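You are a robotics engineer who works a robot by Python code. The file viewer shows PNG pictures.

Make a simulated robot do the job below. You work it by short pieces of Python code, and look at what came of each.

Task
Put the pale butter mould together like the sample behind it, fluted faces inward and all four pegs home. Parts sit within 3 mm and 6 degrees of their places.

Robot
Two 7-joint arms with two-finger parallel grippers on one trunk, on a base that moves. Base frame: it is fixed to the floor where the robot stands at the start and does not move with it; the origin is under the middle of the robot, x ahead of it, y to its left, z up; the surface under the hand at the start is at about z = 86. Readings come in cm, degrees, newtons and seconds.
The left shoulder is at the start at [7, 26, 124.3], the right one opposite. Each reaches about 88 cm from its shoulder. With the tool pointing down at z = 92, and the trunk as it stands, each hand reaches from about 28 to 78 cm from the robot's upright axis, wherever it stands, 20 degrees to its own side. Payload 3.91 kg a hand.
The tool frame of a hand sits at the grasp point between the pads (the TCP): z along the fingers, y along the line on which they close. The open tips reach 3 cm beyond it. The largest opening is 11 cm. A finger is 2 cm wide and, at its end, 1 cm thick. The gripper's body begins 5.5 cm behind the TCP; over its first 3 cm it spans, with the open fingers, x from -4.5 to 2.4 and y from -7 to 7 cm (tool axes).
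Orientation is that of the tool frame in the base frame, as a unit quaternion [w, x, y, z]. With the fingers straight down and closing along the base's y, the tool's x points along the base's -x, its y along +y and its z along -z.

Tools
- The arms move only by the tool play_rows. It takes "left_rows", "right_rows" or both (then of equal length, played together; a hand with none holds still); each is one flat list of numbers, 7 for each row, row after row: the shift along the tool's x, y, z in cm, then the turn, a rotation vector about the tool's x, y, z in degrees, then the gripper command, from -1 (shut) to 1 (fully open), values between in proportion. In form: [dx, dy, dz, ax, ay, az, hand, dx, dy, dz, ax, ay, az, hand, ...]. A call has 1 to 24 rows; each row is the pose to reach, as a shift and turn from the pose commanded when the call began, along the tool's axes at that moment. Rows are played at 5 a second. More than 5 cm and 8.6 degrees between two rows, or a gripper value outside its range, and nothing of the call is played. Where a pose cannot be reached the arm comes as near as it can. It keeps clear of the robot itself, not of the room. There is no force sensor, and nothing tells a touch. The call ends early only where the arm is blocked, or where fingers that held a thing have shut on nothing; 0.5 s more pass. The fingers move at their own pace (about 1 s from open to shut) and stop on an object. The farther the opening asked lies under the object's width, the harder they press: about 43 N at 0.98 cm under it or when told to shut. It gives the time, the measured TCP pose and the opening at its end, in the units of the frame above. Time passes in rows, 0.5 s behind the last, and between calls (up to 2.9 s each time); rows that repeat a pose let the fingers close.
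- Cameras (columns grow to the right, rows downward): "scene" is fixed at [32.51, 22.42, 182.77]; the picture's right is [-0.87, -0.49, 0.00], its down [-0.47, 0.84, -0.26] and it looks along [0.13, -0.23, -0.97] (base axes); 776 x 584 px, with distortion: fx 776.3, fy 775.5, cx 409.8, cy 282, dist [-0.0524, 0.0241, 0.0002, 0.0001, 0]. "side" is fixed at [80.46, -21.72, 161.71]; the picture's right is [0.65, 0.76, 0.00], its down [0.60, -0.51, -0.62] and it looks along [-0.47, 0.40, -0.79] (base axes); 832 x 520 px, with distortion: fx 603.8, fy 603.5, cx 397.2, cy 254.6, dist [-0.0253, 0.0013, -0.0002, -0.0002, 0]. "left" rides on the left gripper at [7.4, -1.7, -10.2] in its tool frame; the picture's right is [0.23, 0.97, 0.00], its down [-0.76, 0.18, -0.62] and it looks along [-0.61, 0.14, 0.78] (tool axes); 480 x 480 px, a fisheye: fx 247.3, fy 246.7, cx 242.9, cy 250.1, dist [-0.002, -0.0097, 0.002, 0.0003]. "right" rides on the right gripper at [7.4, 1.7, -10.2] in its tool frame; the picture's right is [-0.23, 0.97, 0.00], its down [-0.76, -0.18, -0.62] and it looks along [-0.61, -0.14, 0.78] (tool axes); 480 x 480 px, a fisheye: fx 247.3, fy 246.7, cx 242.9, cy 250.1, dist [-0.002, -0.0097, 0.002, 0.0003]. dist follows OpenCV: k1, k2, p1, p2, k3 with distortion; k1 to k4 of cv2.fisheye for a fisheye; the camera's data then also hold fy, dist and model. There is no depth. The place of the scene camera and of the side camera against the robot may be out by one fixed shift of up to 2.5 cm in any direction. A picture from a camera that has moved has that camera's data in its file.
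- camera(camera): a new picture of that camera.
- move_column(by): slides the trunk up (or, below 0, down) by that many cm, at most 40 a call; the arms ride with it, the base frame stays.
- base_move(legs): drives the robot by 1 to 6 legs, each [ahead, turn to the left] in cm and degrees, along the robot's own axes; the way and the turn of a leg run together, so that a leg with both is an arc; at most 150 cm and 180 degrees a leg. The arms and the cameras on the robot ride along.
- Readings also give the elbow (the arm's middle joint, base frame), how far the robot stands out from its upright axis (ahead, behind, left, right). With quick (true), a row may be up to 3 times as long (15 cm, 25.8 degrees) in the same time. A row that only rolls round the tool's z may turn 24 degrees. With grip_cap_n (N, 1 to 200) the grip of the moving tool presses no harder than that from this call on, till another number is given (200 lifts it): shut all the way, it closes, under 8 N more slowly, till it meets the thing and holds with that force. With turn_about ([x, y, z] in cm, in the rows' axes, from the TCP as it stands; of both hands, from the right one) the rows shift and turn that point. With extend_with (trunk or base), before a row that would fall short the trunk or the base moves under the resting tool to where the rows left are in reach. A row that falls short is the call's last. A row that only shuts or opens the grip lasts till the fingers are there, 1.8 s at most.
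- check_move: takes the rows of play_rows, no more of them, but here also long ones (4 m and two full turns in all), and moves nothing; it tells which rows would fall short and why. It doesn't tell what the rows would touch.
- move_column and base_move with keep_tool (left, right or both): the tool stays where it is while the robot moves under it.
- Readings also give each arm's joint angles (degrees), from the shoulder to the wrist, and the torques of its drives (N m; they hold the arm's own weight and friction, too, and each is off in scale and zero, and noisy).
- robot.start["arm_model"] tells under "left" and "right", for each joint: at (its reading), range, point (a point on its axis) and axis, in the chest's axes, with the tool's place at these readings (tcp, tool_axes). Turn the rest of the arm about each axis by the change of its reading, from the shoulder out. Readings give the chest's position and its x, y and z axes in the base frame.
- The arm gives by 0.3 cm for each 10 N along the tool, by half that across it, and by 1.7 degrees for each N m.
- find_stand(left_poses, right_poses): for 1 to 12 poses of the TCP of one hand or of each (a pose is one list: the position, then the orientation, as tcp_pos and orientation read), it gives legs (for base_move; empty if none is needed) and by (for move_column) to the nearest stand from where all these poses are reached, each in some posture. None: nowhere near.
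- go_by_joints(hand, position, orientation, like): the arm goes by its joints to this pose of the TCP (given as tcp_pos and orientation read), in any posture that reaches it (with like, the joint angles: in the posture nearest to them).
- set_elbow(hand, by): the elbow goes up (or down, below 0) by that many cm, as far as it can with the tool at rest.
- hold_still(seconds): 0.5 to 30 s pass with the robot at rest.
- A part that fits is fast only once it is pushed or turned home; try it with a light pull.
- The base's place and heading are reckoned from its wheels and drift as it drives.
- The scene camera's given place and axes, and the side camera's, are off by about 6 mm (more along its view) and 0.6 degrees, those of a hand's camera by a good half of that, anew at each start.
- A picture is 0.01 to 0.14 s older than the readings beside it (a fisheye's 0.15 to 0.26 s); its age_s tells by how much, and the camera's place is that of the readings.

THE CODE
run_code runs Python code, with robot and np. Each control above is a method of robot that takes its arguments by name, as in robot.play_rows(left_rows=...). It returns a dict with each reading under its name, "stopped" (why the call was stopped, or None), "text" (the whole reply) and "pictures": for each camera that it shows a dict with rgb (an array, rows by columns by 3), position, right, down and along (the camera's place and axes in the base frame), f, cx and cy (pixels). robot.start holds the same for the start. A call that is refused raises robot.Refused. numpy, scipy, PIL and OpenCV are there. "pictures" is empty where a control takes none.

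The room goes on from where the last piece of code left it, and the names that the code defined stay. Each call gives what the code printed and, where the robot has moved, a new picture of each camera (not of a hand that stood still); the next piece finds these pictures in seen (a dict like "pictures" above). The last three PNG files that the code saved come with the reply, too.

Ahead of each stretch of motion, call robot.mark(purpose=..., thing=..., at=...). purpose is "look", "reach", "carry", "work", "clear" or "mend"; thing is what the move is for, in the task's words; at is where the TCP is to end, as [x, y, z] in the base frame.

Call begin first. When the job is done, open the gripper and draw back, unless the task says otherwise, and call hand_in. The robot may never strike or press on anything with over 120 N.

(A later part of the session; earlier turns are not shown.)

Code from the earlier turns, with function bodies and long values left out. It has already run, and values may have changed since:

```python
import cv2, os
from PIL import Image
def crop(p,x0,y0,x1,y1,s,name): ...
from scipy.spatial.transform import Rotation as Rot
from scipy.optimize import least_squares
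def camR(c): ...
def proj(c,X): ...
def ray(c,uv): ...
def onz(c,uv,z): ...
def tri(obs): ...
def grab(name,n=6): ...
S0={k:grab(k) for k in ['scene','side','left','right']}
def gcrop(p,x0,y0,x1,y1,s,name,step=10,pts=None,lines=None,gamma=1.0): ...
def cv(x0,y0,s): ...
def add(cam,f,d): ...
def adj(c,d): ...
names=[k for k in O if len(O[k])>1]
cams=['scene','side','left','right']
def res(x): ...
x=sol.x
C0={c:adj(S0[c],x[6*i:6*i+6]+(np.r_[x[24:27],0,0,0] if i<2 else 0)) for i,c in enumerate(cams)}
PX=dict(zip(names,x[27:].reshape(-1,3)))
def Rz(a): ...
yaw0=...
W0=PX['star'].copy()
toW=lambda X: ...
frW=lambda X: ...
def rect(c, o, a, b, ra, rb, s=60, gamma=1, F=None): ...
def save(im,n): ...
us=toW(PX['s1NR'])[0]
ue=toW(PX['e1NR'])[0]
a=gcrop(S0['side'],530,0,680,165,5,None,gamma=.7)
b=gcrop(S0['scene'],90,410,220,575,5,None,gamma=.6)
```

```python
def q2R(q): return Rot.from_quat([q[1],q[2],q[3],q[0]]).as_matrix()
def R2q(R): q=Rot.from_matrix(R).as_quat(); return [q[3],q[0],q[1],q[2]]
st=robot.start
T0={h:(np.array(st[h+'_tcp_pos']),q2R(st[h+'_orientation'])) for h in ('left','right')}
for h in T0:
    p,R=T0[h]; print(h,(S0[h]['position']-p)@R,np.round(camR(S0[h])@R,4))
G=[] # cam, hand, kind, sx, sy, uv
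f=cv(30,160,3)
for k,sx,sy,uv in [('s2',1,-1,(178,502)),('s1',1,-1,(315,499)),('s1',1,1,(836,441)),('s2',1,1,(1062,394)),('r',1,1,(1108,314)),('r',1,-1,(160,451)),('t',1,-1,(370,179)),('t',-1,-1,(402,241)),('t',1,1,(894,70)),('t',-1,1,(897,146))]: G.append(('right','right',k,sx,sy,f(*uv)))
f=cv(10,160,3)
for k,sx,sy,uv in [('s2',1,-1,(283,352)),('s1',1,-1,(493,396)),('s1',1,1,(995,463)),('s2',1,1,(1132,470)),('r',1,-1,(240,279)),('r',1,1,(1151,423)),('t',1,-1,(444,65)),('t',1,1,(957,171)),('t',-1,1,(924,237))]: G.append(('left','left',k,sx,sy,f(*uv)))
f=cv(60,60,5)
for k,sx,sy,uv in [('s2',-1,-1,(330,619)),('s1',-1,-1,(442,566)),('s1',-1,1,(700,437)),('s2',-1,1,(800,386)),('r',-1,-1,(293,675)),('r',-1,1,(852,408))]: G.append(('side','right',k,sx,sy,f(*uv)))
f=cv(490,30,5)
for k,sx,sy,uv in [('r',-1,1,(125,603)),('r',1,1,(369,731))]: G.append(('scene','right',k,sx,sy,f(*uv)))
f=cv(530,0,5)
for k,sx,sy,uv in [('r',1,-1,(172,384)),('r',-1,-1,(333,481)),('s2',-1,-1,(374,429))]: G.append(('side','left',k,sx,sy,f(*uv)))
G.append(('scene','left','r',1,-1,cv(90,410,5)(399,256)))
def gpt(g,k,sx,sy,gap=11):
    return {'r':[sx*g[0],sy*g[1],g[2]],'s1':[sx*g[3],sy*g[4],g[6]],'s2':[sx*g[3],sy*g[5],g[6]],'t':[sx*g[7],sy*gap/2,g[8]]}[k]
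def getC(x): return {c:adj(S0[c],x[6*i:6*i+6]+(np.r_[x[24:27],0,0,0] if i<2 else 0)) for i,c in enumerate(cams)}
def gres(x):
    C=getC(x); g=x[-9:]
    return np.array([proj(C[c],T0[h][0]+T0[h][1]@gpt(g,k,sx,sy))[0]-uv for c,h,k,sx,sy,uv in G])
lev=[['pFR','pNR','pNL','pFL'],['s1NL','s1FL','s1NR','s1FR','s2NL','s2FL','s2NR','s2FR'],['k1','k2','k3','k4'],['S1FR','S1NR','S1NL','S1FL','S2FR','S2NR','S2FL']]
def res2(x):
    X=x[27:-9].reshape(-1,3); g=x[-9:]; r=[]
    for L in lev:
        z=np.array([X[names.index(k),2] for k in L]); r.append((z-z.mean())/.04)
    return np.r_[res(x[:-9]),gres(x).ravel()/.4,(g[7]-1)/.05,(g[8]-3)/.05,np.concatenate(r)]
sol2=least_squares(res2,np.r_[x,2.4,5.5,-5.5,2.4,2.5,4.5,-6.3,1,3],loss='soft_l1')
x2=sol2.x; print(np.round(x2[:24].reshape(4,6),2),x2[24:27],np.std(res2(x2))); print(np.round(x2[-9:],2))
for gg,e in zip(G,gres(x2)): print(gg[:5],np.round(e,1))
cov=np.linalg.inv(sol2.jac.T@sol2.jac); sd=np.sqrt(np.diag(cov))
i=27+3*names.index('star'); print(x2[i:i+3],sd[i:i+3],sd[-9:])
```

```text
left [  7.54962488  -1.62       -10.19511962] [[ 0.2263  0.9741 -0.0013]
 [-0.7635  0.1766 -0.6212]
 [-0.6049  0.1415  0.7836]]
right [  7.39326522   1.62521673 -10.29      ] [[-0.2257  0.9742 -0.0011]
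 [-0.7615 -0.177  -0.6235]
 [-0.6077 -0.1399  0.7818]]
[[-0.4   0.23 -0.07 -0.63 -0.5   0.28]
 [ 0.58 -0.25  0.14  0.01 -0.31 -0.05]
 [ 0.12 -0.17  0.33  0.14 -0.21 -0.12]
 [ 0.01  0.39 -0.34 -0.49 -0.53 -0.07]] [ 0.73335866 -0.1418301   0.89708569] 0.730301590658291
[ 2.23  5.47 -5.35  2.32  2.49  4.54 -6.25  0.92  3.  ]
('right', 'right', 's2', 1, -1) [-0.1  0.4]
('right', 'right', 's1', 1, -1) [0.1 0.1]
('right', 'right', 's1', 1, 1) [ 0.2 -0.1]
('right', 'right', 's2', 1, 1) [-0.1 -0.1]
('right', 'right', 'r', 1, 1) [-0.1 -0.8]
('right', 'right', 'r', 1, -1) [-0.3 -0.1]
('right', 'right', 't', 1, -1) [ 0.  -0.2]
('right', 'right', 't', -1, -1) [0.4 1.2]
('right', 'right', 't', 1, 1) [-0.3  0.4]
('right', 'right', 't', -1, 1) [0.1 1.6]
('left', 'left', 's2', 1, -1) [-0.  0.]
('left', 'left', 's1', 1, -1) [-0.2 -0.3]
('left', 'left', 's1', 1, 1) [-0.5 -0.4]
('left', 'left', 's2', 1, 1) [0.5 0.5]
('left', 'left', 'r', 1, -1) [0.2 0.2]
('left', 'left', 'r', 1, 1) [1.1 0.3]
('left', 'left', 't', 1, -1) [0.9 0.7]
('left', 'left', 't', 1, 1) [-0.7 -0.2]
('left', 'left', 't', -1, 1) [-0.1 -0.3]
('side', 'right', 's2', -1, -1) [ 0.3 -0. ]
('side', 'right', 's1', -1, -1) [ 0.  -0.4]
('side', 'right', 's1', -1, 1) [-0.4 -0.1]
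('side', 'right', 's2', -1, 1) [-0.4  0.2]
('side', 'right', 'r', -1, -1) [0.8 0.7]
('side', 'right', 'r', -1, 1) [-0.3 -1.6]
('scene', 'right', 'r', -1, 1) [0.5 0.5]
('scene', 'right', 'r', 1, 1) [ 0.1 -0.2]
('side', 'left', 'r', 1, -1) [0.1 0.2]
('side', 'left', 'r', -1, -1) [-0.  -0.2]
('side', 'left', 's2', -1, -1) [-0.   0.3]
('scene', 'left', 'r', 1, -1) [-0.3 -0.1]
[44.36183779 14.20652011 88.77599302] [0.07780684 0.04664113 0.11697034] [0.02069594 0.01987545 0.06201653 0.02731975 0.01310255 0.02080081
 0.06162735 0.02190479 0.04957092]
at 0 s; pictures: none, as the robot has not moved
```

```python
C0=getC(x2); PX=dict(zip(names,x2[27:-9].reshape(-1,3)))
yaw0=np.degrees(np.mean([np.arctan2(*(PX[a]-PX[b])[[1,0]])-off for a,b,off in [('pFR','pNR',0),('pFL','pNL',0),('pNL','pNR',np.pi/2),('pFL','pFR',np.pi/2),('s1NL','s1NR',np.pi/2),('s2NL','s2NR',np.pi/2),('k1','k4',0)]]))
W0=PX['star'].copy(); W0[2]=np.mean([PX[k][2] for k in names if k[0] in 'pgd']); print(W0,yaw0)
for k in names: print(k,np.round(toW(PX[k]),2),end='; ')
save(np.vstack([rect(C0[c],[0,0,0],[0,1,0],[1,0,0],(-8,8),(-4,4),70) for c in ['scene','side']]),'a.png')
zt=toW(PX['e1hR'])[2]
save(np.vstack([rect(C0[c],[0,0,zt],[0,1,0],[1,0,0],(-21,-7),(14.5,23),80) for c in ['scene','side']]),'b.png')
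k=toW(PX['k1'])
a=np.hstack([rect(C0[c],[k[0]+(.4 if c=='side' else -.4),0,0],[0,1,0],[0,0,1],(-20.5,-15.5),(-2,7),70,.6) for c in ['scene','side','right']])
k=toW(PX['KFR']);k2=toW(PX['KNR'])
b=np.hstack([rect(C0['side'],[k[0]+.4,0,0],[0,1,0],[0,0,1],(-6.5,-1.5),(7,16),70,.6),rect(C0['side'],[k[0]+.4,0,0],[0,1,0],[0,0,1],(6.5,11.5),(7,16),70,.6),rect(C0['scene'],[k2[0]-.4,0,0],[0,1,0],[0,0,1],(-6.5,-1.5),(7,16),70,.6)])
save(np.vstack([a,b]),'c.png')
```

```text
[44.36183779 14.20652011 88.68692566] -6.19060197157499
pFR [ 7.77 -9.59 -0.06]; pNR [-7.81 -9.61 -0.07]; pNL [-7.83  9.6  -0.06]; pFL [ 7.84  9.56 -0.06]; gRof [ 3.36 -7.42  0.03]; gRon [-3.35 -7.45 -0.  ]; gRin [-3.35 -5.96 -0.01]; gRif [ 3.35 -5.96  0.01]; gLif [3.36 5.99 0.07]; gLin [-3.34  5.96  0.02]; gLon [-3.37  7.43 -0.01]; gLof [3.36 7.44 0.01]; dR [-0.01 -3.81  0.08]; dL [0.01 3.81 0.07]; star [0.   0.   0.09]; e1hR [ 16.   -19.01   4.3 ]; e2hR [ 21.49 -19.01   4.33]; e2hL [21.48 -9.01  4.31]; e1NR [ 15.34 -17.28   6.3 ]; e1FR [ 16.67 -17.28   6.26]; e1NL [ 15.32 -10.75   6.26]; e1FL [ 16.63 -10.73   6.26]; e2FR [ 22.16 -17.28   6.26]; e2FL [ 22.11 -10.76   6.27]; s1NL [15.44 13.17  5.58]; s1FL [16.5  13.19  5.59]; e1hL [15.99 -9.02  4.29]; s1NR [15.45 -5.2   5.59]; s1FR [16.58 -5.18  5.6 ]; s2NR [20.97 -5.19  5.59]; s2FR [22.09 -5.18  5.59]; e2NR [ 20.84 -17.28   6.25]; e2NL [ 20.82 -10.75   6.29]; s2NL [20.95 13.18  5.58]; s2FL [22.01 13.18  5.59]; k1 [  6.91 -18.03   5.58]; k2 [  2.09 -18.04   5.58]; k3 [ -2.69 -18.05   5.58]; k4 [ -7.45 -18.07   5.56]; hFL [  8.37 -16.32   2.29]; hNR [ -8.96 -19.69   2.16]; S1FR [28.37 -6.65 13.79]; S1NR [27.32 -6.68 13.81]; S1NL [27.34 11.67 13.77]; S1FL [28.37 11.68 13.78]; S2FR [36.22 -6.73 13.78]; S2NR [35.16 -6.72 13.79]; S2FL [36.17 11.7  13.82]; KNR [26.78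 -4.24 15.15]; KNL [26.82  9.15 15.14]; KFR [36.78 -4.17 15.03]; KFL [36.78  9.18 15.2 ]; ERfo [34.97 -4.88 13.77]; ERfi [35.03 -3.57 13.69]; ELfi [34.95  8.53 13.76]; ELfo [35.01  9.82 13.78];
at 0 s; pictures: a.png, b.png, c.png
```

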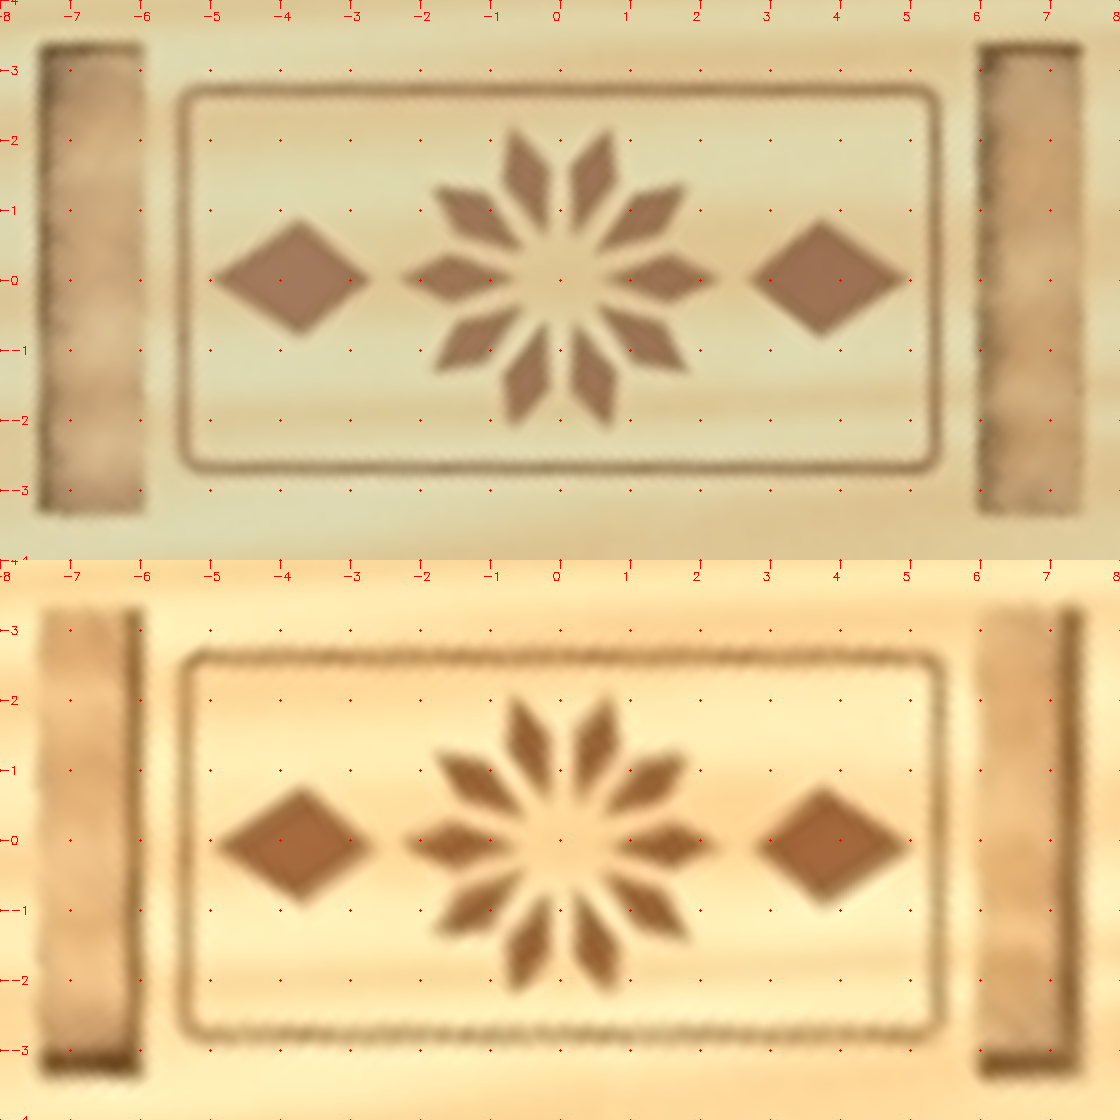

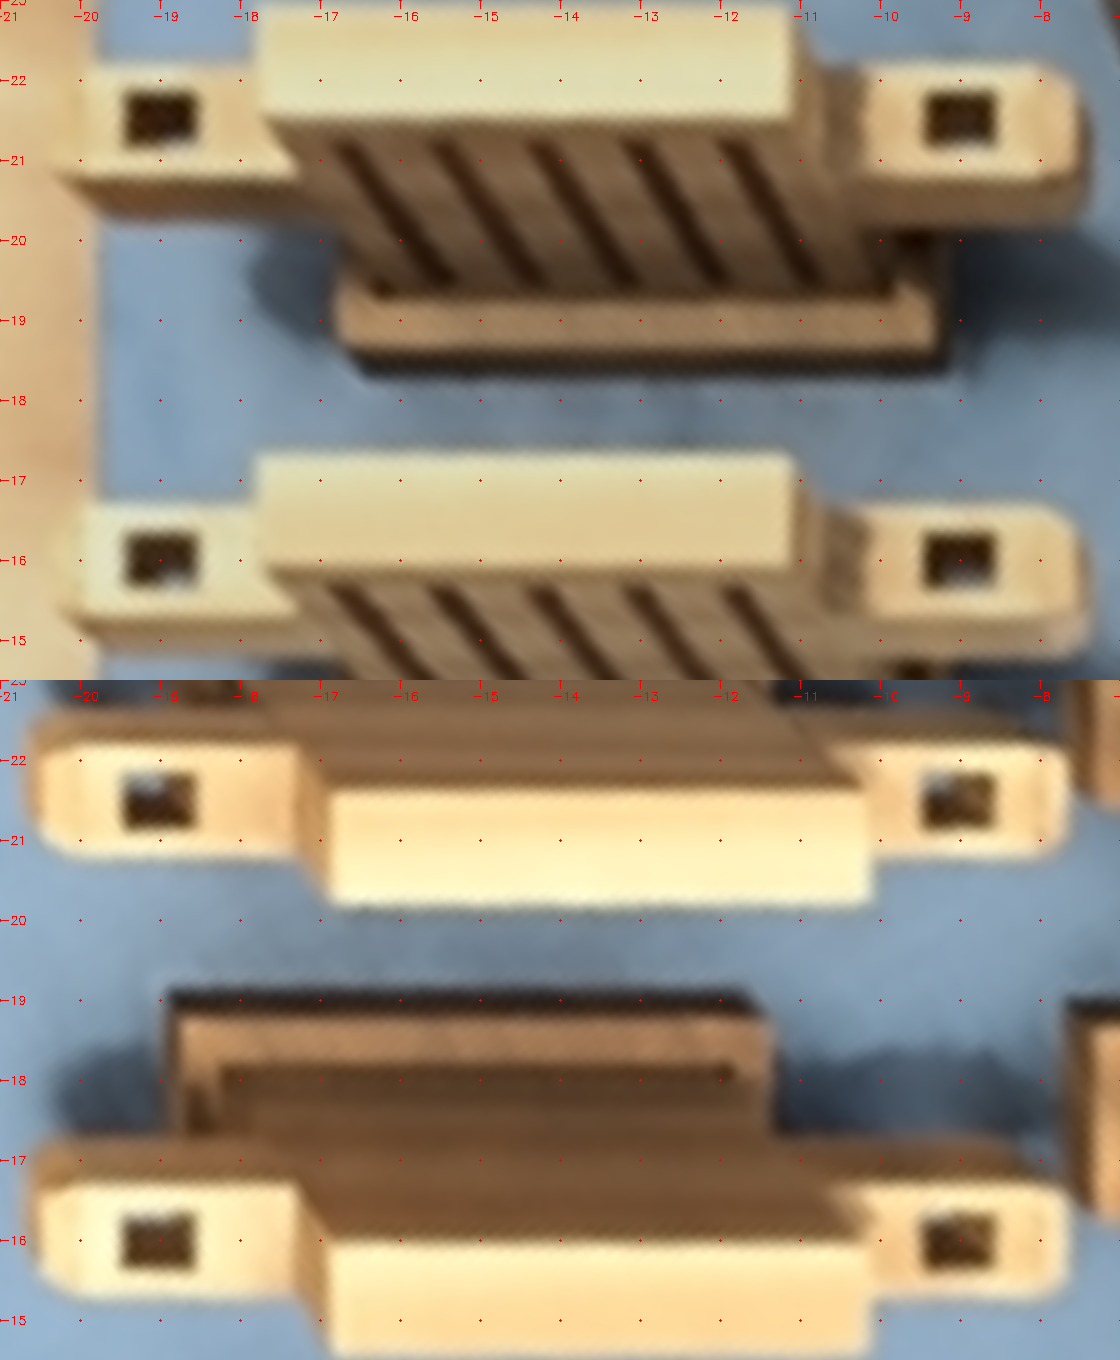

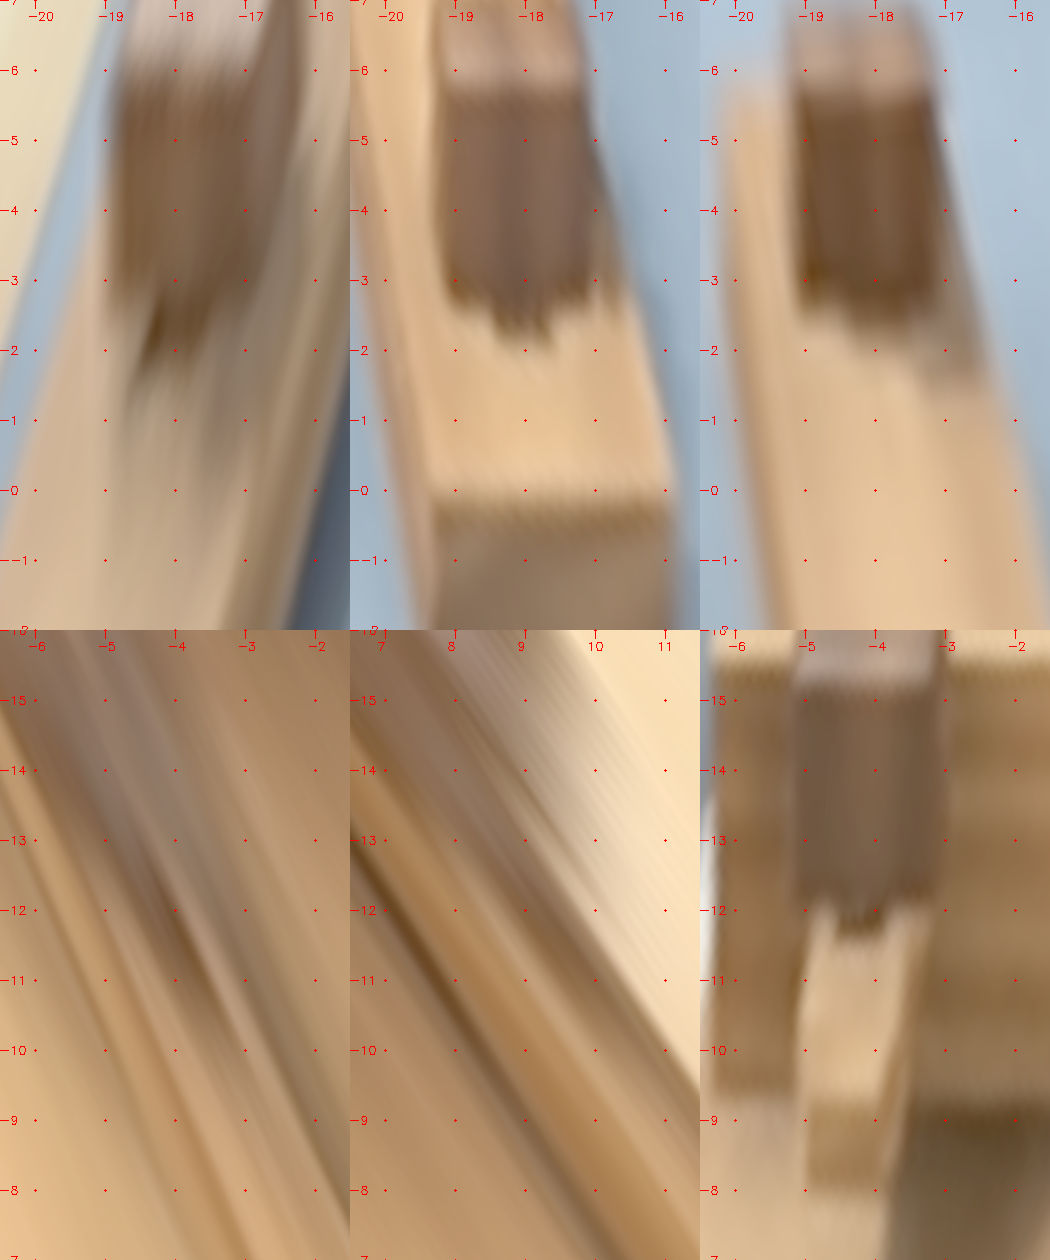

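```python
src=r'''
from scipy.ndimage import map_coordinates, gaussian_filter1d
from scipy.spatial import cKDTree
Q={};PR={}
def par(n,v,s):
    Q[n]=np.array(v,float).reshape(-1); PR[n]=(Q[n].copy(),np.broadcast_to(np.array(s,float),Q[n].shape).copy())
def rv(d): return cv2.Rodrigues(np.radians(np.array(d,float)))[0]
EX,EY,EZ=np.eye(3)
def boxedges(lo,hi,r=0,skip=()):
    E=[];lo=np.array(lo,float);hi=np.array(hi,float)
    for ax in range(3):
        a,b=[i for i in range(3) if i!=ax]
        for sa in (-1,1):
            for sb in (-1,1):
                if ax in skip: continue
                A=lo.copy();A[a]=hi[a] if sa>0 else lo[a];A[b]=hi[b] if sb>0 else lo[b];B=A.copy();B[ax]=hi[ax]
                n1=[0,0,0];n2=[0,0,0];n1[a]=sa;n2[b]=sb
                E.append([*A,*B,*n1,*n2,r,0])
    return E
def seg(A,B,w=0): return [*A,*B,0,0,0,0,0,0,0,w]
def loop(P): return [seg(P[i],P[(i+1)%len(P)]) for i in range(len(P))]
_gc={}
def geom(t,Q):
    d=Q['d_'+t]; key=(t,d.tobytes())
    if key in _gc: return _gc[key]
    E=[];Bx=[]
    if t=='plate':
        a,b,gl,gv,gw,ba,bb,d0,d1,d2,dw,dz=d
        E+=loop([(-a,-b,0),(a,-b,0),(a,b,0),(-a,b,0)])
        for s in (-1,1):
            E+=loop([(-gl,s*gv-gw,0),(gl,s*gv-gw,0),(gl,s*gv+gw,0),(-gl,s*gv+gw,0)])
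            E+=loop([(0,s*d0,dz),(dw,s*d1,dz),(0,s*d2,dz),(-dw,s*d1,dz)])
            E+=[seg((s*ba,-bb+.4,dz),(s*ba,bb-.4,dz),.14),seg((-ba+.4,s*bb,dz),(ba-.4,s*bb,dz),.14)]
        Bx=[((-a,-b,-1.2),(a,b,-.03))]
    if t=='end':
        th,L,H,t0,t1,hv,hl,hw,fs=d
        E+=loop([(-th,-L,0),(th,-L,0),(th,L,0),(-th,L,0)])+loop([(-th,-L,-H),(th,-L,-H),(th,L,-H),(-th,L,-H)])
        for s in (-1,1):
            for q in (-1,1):
                E+=[seg((q*th,s*L,-t0),(q*th,s*5.9,-t0)),seg((q*th,s*L,-t1),(q*th,s*5.9,-t1)),seg((q*th,s*L,0),(q*th,s*L,-t0)),seg((q*th,s*L,-t1),(q*th,s*L,-H))]
            E+=loop([(-hw,s*hv-hl,-t0),(hw,s*hv-hl,-t0),(hw,s*hv+hl,-t0),(-hw,s*hv+hl,-t0)])
        for i in range(-2,3): E.append(seg((-th,i*fs,-1),(-th,i*fs,-5.9),.35))
        Bx=[((-th,-L,-H),(th,L,0)),((-th,-6.45,-t1),(th,6.45,-t0))]
    if t=='side':
        th,L,H,m0,m1,mv,mw,fs=d
        E+=boxedges((-th,-L,-H),(th,L,0))
        for s in (-1,1):
            for q in (-1,1): E+=loop([(q*th,s*mv-mw,-m0),(q*th,s*mv+mw,-m0),(q*th,s*mv+mw,-m1),(q*th,s*mv-mw,-m1)])
        for i in range(-4,5): E.append(seg((-th,i*fs,-1),(-th,i*fs,-5.7),.35))
        Bx=[((-th,-L,-H),(th,L,0))]
    if t=='peg':
        th,L,H,r,sa,sb,sl=d
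        E+=boxedges((-th,-L,-H),(th,L,0),r)+boxedges((-sa,-sb,-H-sl),(sa,sb,-H),0,(0,1))
        Bx=[((-th+.05,-L+.05,-H+.05),(th-.05,L-.05,-.05)),((-sa,-sb,-H-sl),(sa,sb,-H))]
    if t=='holder':
        a,b,H=d; E+=boxedges((-a,-b,-H),(a,b,0)); Bx=[((-a,-b,-H),(a,b,0))]
    if t in('stE','stS'):
        a,b,H=d; E+=loop([(-a,-b,0),(a,-b,0),(a,b,0),(-a,b,0)]); Bx=[((-a,-b,-H),(a,b,0))]
    if t=='mat':
        a,b=d; E+=loop([(-a,-b,0),(a,-b,0),(a,b,0),(-a,b,0)])
    if len(_gc)>3000:_gc.clear()
    _gc[key]=(np.array(E,float),Bx); return _gc[key]
def Wf(Q): w=Q['W']; return w[:3],rv([0,0,w[3]])
def handT(sh,h,Q):
    p,R=sh['T'][h]; d=Q[sh['hp'][h]]; return p+d[:3],rv(d[3:])@R
def objT(sh,o,Q):
    t,pn,fr=sh['objs'][o][:3]; d=Q[pn]; R0=sh['objs'][o][3]
    p,R=Wf(Q) if fr=='W' else handT(sh,fr,Q)
    return p+R@d[:3],R@rv(d[3:])@R0
HE={'left':(np.array([7.43,-1.65,-10.22]),np.array([[.2263,.9741,0],[-.7625,.177,-.6223],[-.6062,.1408,.7828]])),
    'right':(np.array([7.43,1.65,-10.22]),np.array([[-.2263,.9741,0],[-.7625,-.177,-.6223],[-.6062,-.1408,.7828]]))}
for h in HE: HE[h]=(HE[h][0],Rot.from_matrix(HE[h][1]).as_matrix())
def camOf(sh,c,Q):
    q=dict(sh['pics'][c]); d=Q['c_'+c]
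    if c in HE:
        p,R=handT(sh,c,Q); q['position']=p+R@(HE[c][0]+d[:3]); M=(R@rv(d[3:])@HE[c][1].T).T
    else:
        q['position']=S0[c]['position']+d[:3]+Q['shift']; M=(rv(d[3:])@camR(S0[c]).T).T
    q['right'],q['down'],q['along']=M
    return q
def occluders(sh,Q,c):
    L=[]
    for o,v in sh['objs'].items():
        p,R=objT(sh,o,Q)
        for lo,hi in geom(v[0],Q)[1]: L.append((p,R,np.array(lo),np.array(hi),o))
    p,R=Wf(Q)
    for lo,hi in [((23.5,-7.8,-1),(40.2,12.7,7.3)),((27.2,-7,7),(37.3,12,14)),((25.2,-5.4,10),(27.3,-3,15.3)),((25.2,8,10),(27.3,10.3,15.3)),((28.5,-19.5,-1),(30.6,-9,12))]: L.append((p,R,np.array(lo),np.array(hi),'x'))
    for h in ('left','right'):
        p,R=handT(sh,h,Q); g=sh['gap'][h]/2
        B=[((-1.02,g,0),(1.02,g+1.05,3.02)),((-1.02,-g-1.05,0),(1.02,-g,3.02)),((-1.1,g,-6),(1.1,g+1.6,.6)),((-1.1,-g-1.6,-6),(1.1,-g,.6)),((-2.35,-5.7,-10.6),(2.35,5.7,-5.3)),((-4.6,-1.8,-10),(-2,1.8,-5.3)),((-4,-4,-16),(4,4,-10.5)),((-6,-6,-32),(6,6,-15))]
        if c!=h: B+=[((2,-4,-14.5),(11,0,-9.5)) if h=='left' else ((2,0,-14.5),(11,4,-9.5))]
        for lo,hi in B: L.append((p,R,np.array(lo),np.array(hi),'x'))
        if c!=h:
            a=p+R@[0,0,-25.]; b=np.array(sh['elbow'][h]); n=np.linalg.norm(b-a); z=(b-a)/n; x=np.cross(z,EZ); x/=np.linalg.norm(x)
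            L.append((a,np.stack([x,np.cross(z,x),z],1),np.array([-7,-7,-5]),np.array([7,7,n+6]),'x'))
    return L
def hidden(X,C,occ,own=None,mg=.0):
    hid=np.zeros(len(X),bool)
    for p,R,lo,hi,o in occ:
        m=-.015 if o==own else mg
        a=(X-p)@R; d=(C-p)@R-a; d[np.abs(d)<1e-9]=1e-9
        t1=(lo-m-a)/d;t2=(hi+m-a)/d
        tn=np.minimum(t1,t2).max(1);tf=np.maximum(t1,t2).min(1)
        hid|=(tn<tf)&(tf>0)&(tn<1)
    return hid
def epts(E,idx,t,p,R,C):
    e=E[idx]; X=e[:,:3]+(e[:,3:6]-e[:,:3])*t[:,None]; r=e[:,12]
    if (r!=0).any():
        v=(C-p)@R-X; n1=e[:,6:9];n2=e[:,9:12]; D=e[:,3:6]-e[:,:3]
        sil=((v*n1).sum(1)*(v*n2).sum(1))<0
        m=np.cross(D,v); m/=np.linalg.norm(m,axis=1)[:,None]; m*=np.sign((m*(n1+n2)).sum(1))[:,None]
        X=X+r[:,None]*(np.where(sil[:,None],m,(n1+n2)*.7071)-(n1+n2))
    return X@R.T+p
GAM={'scene':2.2,'side':2.2,'left':2.2,'right':2.2}
BL={'scene':2.4,'side':2.4,'left':3.6,'right':2.4}
def samples(sh,c,Q,objs=None,step=3.):
    cam=camOf(sh,c,Q); occ=occluders(sh,Q,c); out=[]; H,Wd=cam['rgb'].shape[:2]
    for o,v in sh['objs'].items():
        if objs and o not in objs: continue
        E=geom(v[0],Q)[0]; p,R=objT(sh,o,Q)
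        ln=np.linalg.norm(proj(cam,E[:,:3]@R.T+p)-proj(cam,E[:,3:6]@R.T+p),axis=1)
        idx=[];t=[]
        for i,l in enumerate(ln):
            if l<4.5: continue
            n=int(min(max((l-4)/step,1),25 if step>=3 else 400)); m=min(2.2/l,.5) if step>=3 else 0
            idx+=[i]*n; t+=list(m+(1-2*m)*(np.arange(n)+.5)/n)
        if not idx: continue
        idx=np.array(idx);t=np.array(t); X=epts(E,idx,t,p,R,cam['position']); uv=proj(cam,X)
        ok=~hidden(X,cam['position'],occ,o,.0)&(uv[:,0]>6)&(uv[:,0]<Wd-7)&(uv[:,1]>6)&(uv[:,1]<H-7)
        if c in HE: ok&=np.hypot(uv[:,0]-cam['cx'],uv[:,1]-cam['cy'])<262
        D=(E[idx,3:6]-E[idx,:3])@R.T; D/=np.linalg.norm(D,axis=1)[:,None]
        tg=proj(cam,X+.02*D)-uv; tg/=np.linalg.norm(tg,axis=1)[:,None]; n=np.stack([-tg[:,1],tg[:,0]],1)
        fn=R[:,2] if v[0]=='plate' else R[:,0]
        w=np.abs(((proj(cam,X+np.cross(D,fn)*E[idx,13:14])-uv)*n).sum(1))
        if step>=3:
            m=np.cross(D,cam['position']-X); dist=np.linalg.norm(cam['position']-X,axis=1); m*=(2.5*dist/cam['f']/np.linalg.norm(m,axis=1))[:,None]
            oc2=[k for k in occ if k[4]=='x']
            ok&=~hidden(X+m,cam['position'],oc2)&~hidden(X-m,cam['position'],oc2)
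        if ok.any(): out.append(dict(o=o,idx=idx[ok],t=t[ok],uv=uv[ok],n=n[ok],tg=tg[ok],w=w[ok]))
    return out
def measure(sh,c,Q,Rg=2.,objs=None,thr=4.):
    im=(sh['pics'][c]['rgb']/255.)**GAM[c]; im=im.astype(np.float32)
    S=samples(sh,c,Q,objs); al=samples(sh,c,Q,None,.7); out=[]
    if not al: return out
    auv=np.vstack([a['uv'] for a in al]); an=np.vstack([a['n'] for a in al]); aid=np.concatenate([[hash((a['o'],int(i))) for i in a['idx']] for a in al]); tree=cKDTree(auv)
    for s in S:
        ext=Rg+3+s['w'].max()/2; ss=np.arange(-int(ext*4),int(ext*4)+1)/4.
        pr=0
        for k in (-1.2,-.6,0,.6,1.2):
            g=(s['uv'][:,None,:]+s['n'][:,None,:]*ss[None,:,None]+k*s['tg'][:,None,:]).astype(np.float32)
            pr=pr+cv2.remap(im,g[...,0],g[...,1],cv2.INTER_LINEAR)/5
        gr=gaussian_filter1d(pr,2.4,axis=1,order=1)*4
        g8=np.linalg.norm(gaussian_filter1d(255*np.maximum(pr,0)**(1/GAM[c]),2.4,axis=1,order=1)*4,axis=2)/1.732
        keep=[];off=[];wt=[]
        for i in range(len(pr)):
            nb=tree.query_ball_point(s['uv'][i],BL[c]); me=hash((s['o'],int(s['idx'][i])))
            if any(aid[j]!=me and abs(an[j]@s['n'][i])>.7 for j in nb): continue
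            if s['w'][i]>1e-6:
                hw=max(s['w'][i]/2,1.); l=gr[i].sum(1)
                a=-np.interp(ss-hw,ss,l);b=np.interp(ss+hw,ss,l); sc=np.sqrt(np.maximum(a,0)*np.maximum(b,0)); con=np.minimum(np.interp(ss-hw,ss,g8[i]),np.interp(ss+hw,ss,g8[i]))
            else: sc=np.linalg.norm(gr[i],axis=1); con=g8[i]
            j=np.where((sc[1:-1]>sc[:-2])&(sc[1:-1]>=sc[2:])&(np.abs(ss[1:-1])<=Rg)&(con[1:-1]>thr))[0]+1
            if not len(j): continue
            j=j[np.argmax(con[j]*np.exp(-.5*(ss[j]/Rg/.8)**2))]
            keep.append(i); off.append(ss[j]+.25*.5*(sc[j-1]-sc[j+1])/(sc[j-1]-2*sc[j]+sc[j+1])); wt.append(min(1,con[j]/12))
        if keep:
            k=np.array(keep); out.append(dict(sh=sh,c=c,o=s['o'],idx=s['idx'][k],t=s['t'][k],n=s['n'][k],uv=s['uv'][k]+s['n'][k]*np.array(off)[:,None],wt=np.array(wt)))
    return out
SIG={'scene':.35,'side':.35,'left':.6,'right':.45}
def mres(m,Q,cache=None):
    sh=m['sh']; k=(id(sh),m['c'])
    if cache is not None and k in cache: cam=cache[k]
    else:
        cam=camOf(sh,m['c'],Q)
        if cache is not None: cache[k]=cam
    p,R=objT(sh,m['o'],Q); E=geom(sh['objs'][m['o']][0],Q)[0]
    return ((proj(cam,epts(E,m['idx'],m['t'],p,R,cam['position']))-m['uv'])*m['n']).sum(1)*m['wt']/SIG[m['c']]
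def mdeps(m):
    sh=m['sh']; t,pn,fr=sh['objs'][m['o']][:3]
    return {'d_'+t,pn,'W' if fr=='W' else sh['hp'][fr],'c_'+m['c'],sh['hp'][m['c']] if m['c'] in HE else 'shift'}
EXTRA=[]
def solve(M,free,it=4):
    off={};n=0
    for k in free: off[k]=n;n+=len(Q[k])
    blocks=[((lambda Q,m=m:mres(m,Q)),mdeps(m),1.) for m in M]+EXTRA
    for _ in range(it):
        Hs=np.zeros((n,n));g=np.zeros(n)
        for k in free:
            i=np.arange(off[k],off[k]+len(Q[k])); Hs[i,i]+=1/PR[k][1]**2; g[i]+=(Q[k]-PR[k][0])/PR[k][1]**2
        for f,deps,cs in blocks:
            ks=[k for k in deps if k in off]
            if not ks: continue
            r=f(Q); J=[];ii=[]
            for k in ks:
                for j in range(len(Q[k])):
                    if PR[k][1][j]<2e-3: continue
                    v=Q[k][j];Q[k][j]=v+1e-4;J.append((f(Q)-r)/1e-4);Q[k][j]=v;ii.append(off[k]+j)
            if not ii: continue
            J=np.array(J); w=1/(1+(r/cs)**2)
            Hs[np.ix_(ii,ii)]+=(J*w)@J.T; g[ii]+=(J*w)@r
        dx=-np.linalg.solve(Hs,g)
        for k in free: Q[k]=Q[k]+dx[off[k]:off[k]+len(Q[k])]
    sd=np.sqrt(np.diag(np.linalg.inv(Hs)))
    return {k:sd[off[k]:off[k]+len(Q[k])] for k in free}
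def overlay(sh,c,box,s,name=None,M=None,objs=None,gamma=.8):
    x0,y0,x1,y1=box; im=gcrop(sh['pics'][c],x0,y0,x1,y1,s,None,step=20,gamma=gamma)
    for a in samples(sh,c,Q,objs,1.):
        for u,v in a['uv']: cv2.circle(im,(int(round((u-x0+.5)*s-.5)),int(round((v-y0+.5)*s-.5))),1 if s>=6 else 0,(0,255,0),-1)
    for m in M or []:
        if m['sh'] is sh and m['c']==c:
            for u,v in m['uv']: cv2.circle(im,(int(round((u-x0+.5)*s-.5)),int(round((v-y0+.5)*s-.5))),1,(255,0,0),-1)
    if name: save(im,name)
    return im
def show(keys,sd=None):
    for k in keys: print(k,np.round(Q[k],2).tolist(),('+-'+str(np.round(sd[k],2).tolist())) if sd and k in sd else '')
def stats(M):
    D={}
    for m in M: D.setdefault((m['sh']['name'],m['c']),[]).append(mres(m,Q)*SIG[m['c']]/m['wt'])
    print({k:(sum(map(len,v)),round(float(np.median(np.abs(np.concatenate(v)))*1.48),2)) for k,v in D.items()})
'''
exec(src)
par('W',[*W0,yaw0],[2,2,2,2]); par('shift',[0,0,0],1.5); Q['shift']=x2[24:27].copy()
for i,c in enumerate(cams):
    s=1 if i<2 else .55
    par('c_'+c,np.zeros(6),[.45*s]*3+[.45*s]*3); d=x2[6*i:6*i+6].copy()
    if i>=2: d*=np.array([-1,1,-1,-1,1,-1])
    Q['c_'+c]=d
par('d_plate',[7.8,9.58,3.35,6.7,.74,2.72,5.38,2.7,3.72,4.95,.87,0.02],[.2]*11+[.03])
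par('d_end',[.66,3.26,7.3,2.0,3.6,5,.47,.37,1.2],[.1,.1,.3,.2,.2,.1,.1,.1,.05])
par('d_side',[.55,9.18,6.7,1.9,3.8,6.7,.76,1.2],[.1,.2,.3,.2,.2,.1,.1,.05])
par('d_peg',[.4,1.0,3.2,.12,.3,.3,2.2],[.1,.1,.3,.05,.15,.1,.001])
par('d_holder',[8.65,1.7,3.3],.3);par('d_stE',[1.25,3.85,.7],[.2,.2,.001]);par('d_stS',[1.15,9.8,.7],[.2,.2,.001]);par('d_mat',[22,17],1)
I3=np.eye(3); flat=[.3,.3,.3,1e-3,1e-3,.5]
par('p_plate',np.zeros(6),1e-3)
objs0={'plate':('plate','p_plate','W',I3)}
for o,t,p in [('e1','end',(16,-14.01,6.26)),('e2','end',(21.48,-14.01,6.26)),('s1','side',(16,3.99,5.59)),('s2','side',(21.5,3.99,5.59)),('holder','holder',(-.3,-18,2.25)),('te1','stE',(16,-14.01,-.3)),('te2','stE',(21.5,-14.01,-.3)),('ts1','stS',(16,4,-.3)),('ts2','stS',(21.5,4,-.3))]:
    par('p_'+o,[*p,0,0,0],flat); objs0[o]=(t,'p_'+o,'W',I3)
for o in ['k1','k2','k3','k4']:
    par('p_'+o,[*toW(PX[o]),0,0,0],[.3,.3,.3,1,1,2]); objs0[o]=('peg','p_'+o,'W',I3)
R00=np.diag([-1.,1,-1])
am=st['arm_model']
sh0=dict(name='0',pics=S0,T={'left':(np.array([52.92,34.74,116.67]),R00),'right':(np.array([36.98,-11.42,119.81]),R00)},hp={'left':'hl0','right':'hr0'},gap={'left':11,'right':11},elbow={h:st[h+'_elbow'] for h in HE},objs=objs0)
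HS=[.04]*3+[.08]*3
par('hl0',np.zeros(6),HS);par('hr0',np.zeros(6),HS); par('g',x2[-9:],[.3]*7+[.05,.05]); PR['g'][0][7:]=[1,3]
def gblock(Q):
    out=[]; C={c:camOf(sh0,c,Q) for c in cams}; T={h:handT(sh0,h,Q) for h in HE}
    for c,h,k,sx,sy,uv in G: out.append((proj(C[c],T[h][0]+T[h][1]@gpt(Q['g'],k,sx,sy))[0]-uv)/(.3 if k[0]=='s' else .7))
    return np.concatenate(out)
EXTRA[:]=[(gblock,{'g','hl0','hr0','shift',*['c_'+c for c in cams]},2.)]
import time;t=time.time()
for Rg in (2,1.5,1.2):
    M0=sum([measure(sh0,c,Q,Rg) for c in cams],[]); sd=solve(M0,[k for k in Q],3); stats(M0)
print(time.time()-t); show(Q,sd)
overlay(sh0,'scene',(130,140,530,520),3,'a.png',M0);overlay(sh0,'side',(260,210,610,500),4,'b.png',M0);overlay(sh0,'right',(265,80,455,290),6,'c.png',M0)
```

```text
{('0', 'scene'): (819, 0.08), ('0', 'side'): (690, 0.09), ('0', 'left'): (377, 0.19), ('0', 'right'): (439, 0.14)}
{('0', 'scene'): (835, 0.08), ('0', 'side'): (687, 0.09), ('0', 'left'): (415, 0.18), ('0', 'right'): (434, 0.13)}
{('0', 'scene'): (839, 0.08), ('0', 'side'): (690, 0.09), ('0', 'left'): (413, 0.17), ('0', 'right'): (428, 0.12)}
4.204893350601196
W [44.16, 14.21, 88.72, -6.15] +-[0.05, 0.04, 0.09, 0.07]
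shift [0.93, -0.17, 0.87] +-[0.32, 0.32, 0.32]
c_scene [-0.29, 0.17, 0.04, -0.57, -0.19, 0.3] +-[0.32, 0.32, 0.31, 0.07, 0.08, 0.07]
c_side [0.38, -0.19, 0.04, 0.02, -0.17, -0.03] +-[0.32, 0.32, 0.31, 0.04, 0.06, 0.07]
c_left [-0.03, -0.19, -0.34, -0.32, 0.08, -0.09] +-[0.03, 0.02, 0.06, 0.07, 0.1, 0.08]
c_right [-0.07, 0.37, 0.22, 0.46, -0.35, 0.04] +-[0.03, 0.01, 0.06, 0.06, 0.1, 0.07]
d_plate [7.78, 9.6, 3.39, 6.7, 0.78, 2.7, 5.37, 2.68, 3.71, 4.99, 0.88, 0.07] +-[0.01, 0.01, 0.01, 0.01, 0.0, 0.01, 0.01, 0.07, 0.05, 0.07, 0.04, 0.01]
d_end [0.68, 3.26, 7.3, 1.98, 3.74, 4.99, 0.48, 0.37, 1.2] +-[0.0, 0.01, 0.3, 0.02, 0.03, 0.01, 0.01, 0.01, 0.01]
d_side [0.57, 9.19, 6.7, 1.85, 3.76, 6.7, 0.78, 1.2] +-[0.0, 0.01, 0.3, 0.04, 0.05, 0.02, 0.02, 0.0]
d_peg [0.38, 0.96, 3.47, 0.11, 0.3, 0.3, 2.2] +-[0.01, 0.02, 0.09, 0.05, 0.15, 0.1, 0.0]
d_holder [8.7, 1.69, 3.55] +-[0.03, 0.01, 0.04]
d_stE [1.4, 3.88, 0.7] +-[0.02, 0.01, 0.0]
d_stS [1.28, 9.78, 0.7] +-[0.02, 0.02, 0.0]
d_mat [22.0, 17.0] +-[1.0, 1.0]
p_plate [0.0, 0.0, 0.0, 0.0, 0.0, 0.0] +-[0.0, 0.0, 0.0, 0.0, 0.0, 0.0]
p_e1 [16.0, -14.01, 6.2, 0.0, 0.0, -0.05] +-[0.02, 0.02, 0.03, 0.0, 0.0, 0.07]
p_e2 [21.49, -14.01, 6.18, 0.0, 0.0, -0.04] +-[0.03, 0.02, 0.03, 0.0, 0.0, 0.07]
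p_s1 [16.0, 4.0, 5.51, 0.0, 0.0, 0.04] +-[0.02, 0.01, 0.02, 0.0, 0.0, 0.05]
p_s2 [21.5, 4.0, 5.51, 0.0, 0.0, -0.04] +-[0.03, 0.02, 0.03, 0.0, 0.0, 0.06]
p_holder [-0.31, -18.01, 2.17, 0.0, 0.0, 0.05] +-[0.03, 0.02, 0.03, 0.0, 0.0, 0.06]
p_te1 [15.99, -13.99, -0.02, 0.0, 0.0, 0.04] +-[0.02, 0.03, 0.05, 0.0, 0.0, 0.19]
p_te2 [21.5, -14.01, -0.03, 0.0, 0.0, 0.05] +-[0.03, 0.03, 0.06, 0.0, 0.0, 0.19]
p_ts1 [16.0, 4.01, -0.03, 0.0, 0.0, 0.07] +-[0.02, 0.02, 0.05, 0.0, 0.0, 0.08]
p_ts2 [21.51, 4.0, -0.03, 0.0, 0.0, -0.06] +-[0.04, 0.02, 0.05, 0.0, 0.0, 0.09]
p_k1 [6.94, -17.95, 5.72, 0.57, 0.01, 0.18] +-[0.02, 0.04, 0.04, 0.77, 0.69, 1.36]
p_k2 [2.16, -17.97, 5.72, 0.03, 0.24, -0.2] +-[0.02, 0.04, 0.04, 0.94, 0.9, 1.47]
p_k3 [-2.62, -17.93, 5.72, 0.34, 0.32, -0.1] +-[0.02, 0.04, 0.04, 0.88, 0.8, 1.45]
p_k4 [-7.43, -18.06, 5.66, -0.49, 0.43, -0.06] +-[0.03, 0.05, 0.05, 0.88, 0.84, 1.48]
hl0 [-0.02, -0.02, 0.01, 0.0, 0.02, 0.02] +-[0.04, 0.04, 0.03, 0.07, 0.07, 0.07]
hr0 [0.02, 0.02, -0.01, 0.03, 0.03, -0.08] +-[0.04, 0.04, 0.03, 0.06, 0.07, 0.07]
g [2.22, 5.48, -5.37, 2.3, 2.5, 4.56, -6.26, 0.94, 3.01] +-[0.02, 0.02, 0.06, 0.02, 0.01, 0.01, 0.06, 0.02, 0.05]
at 0 s; pictures: a.png, b.png, c.png
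```

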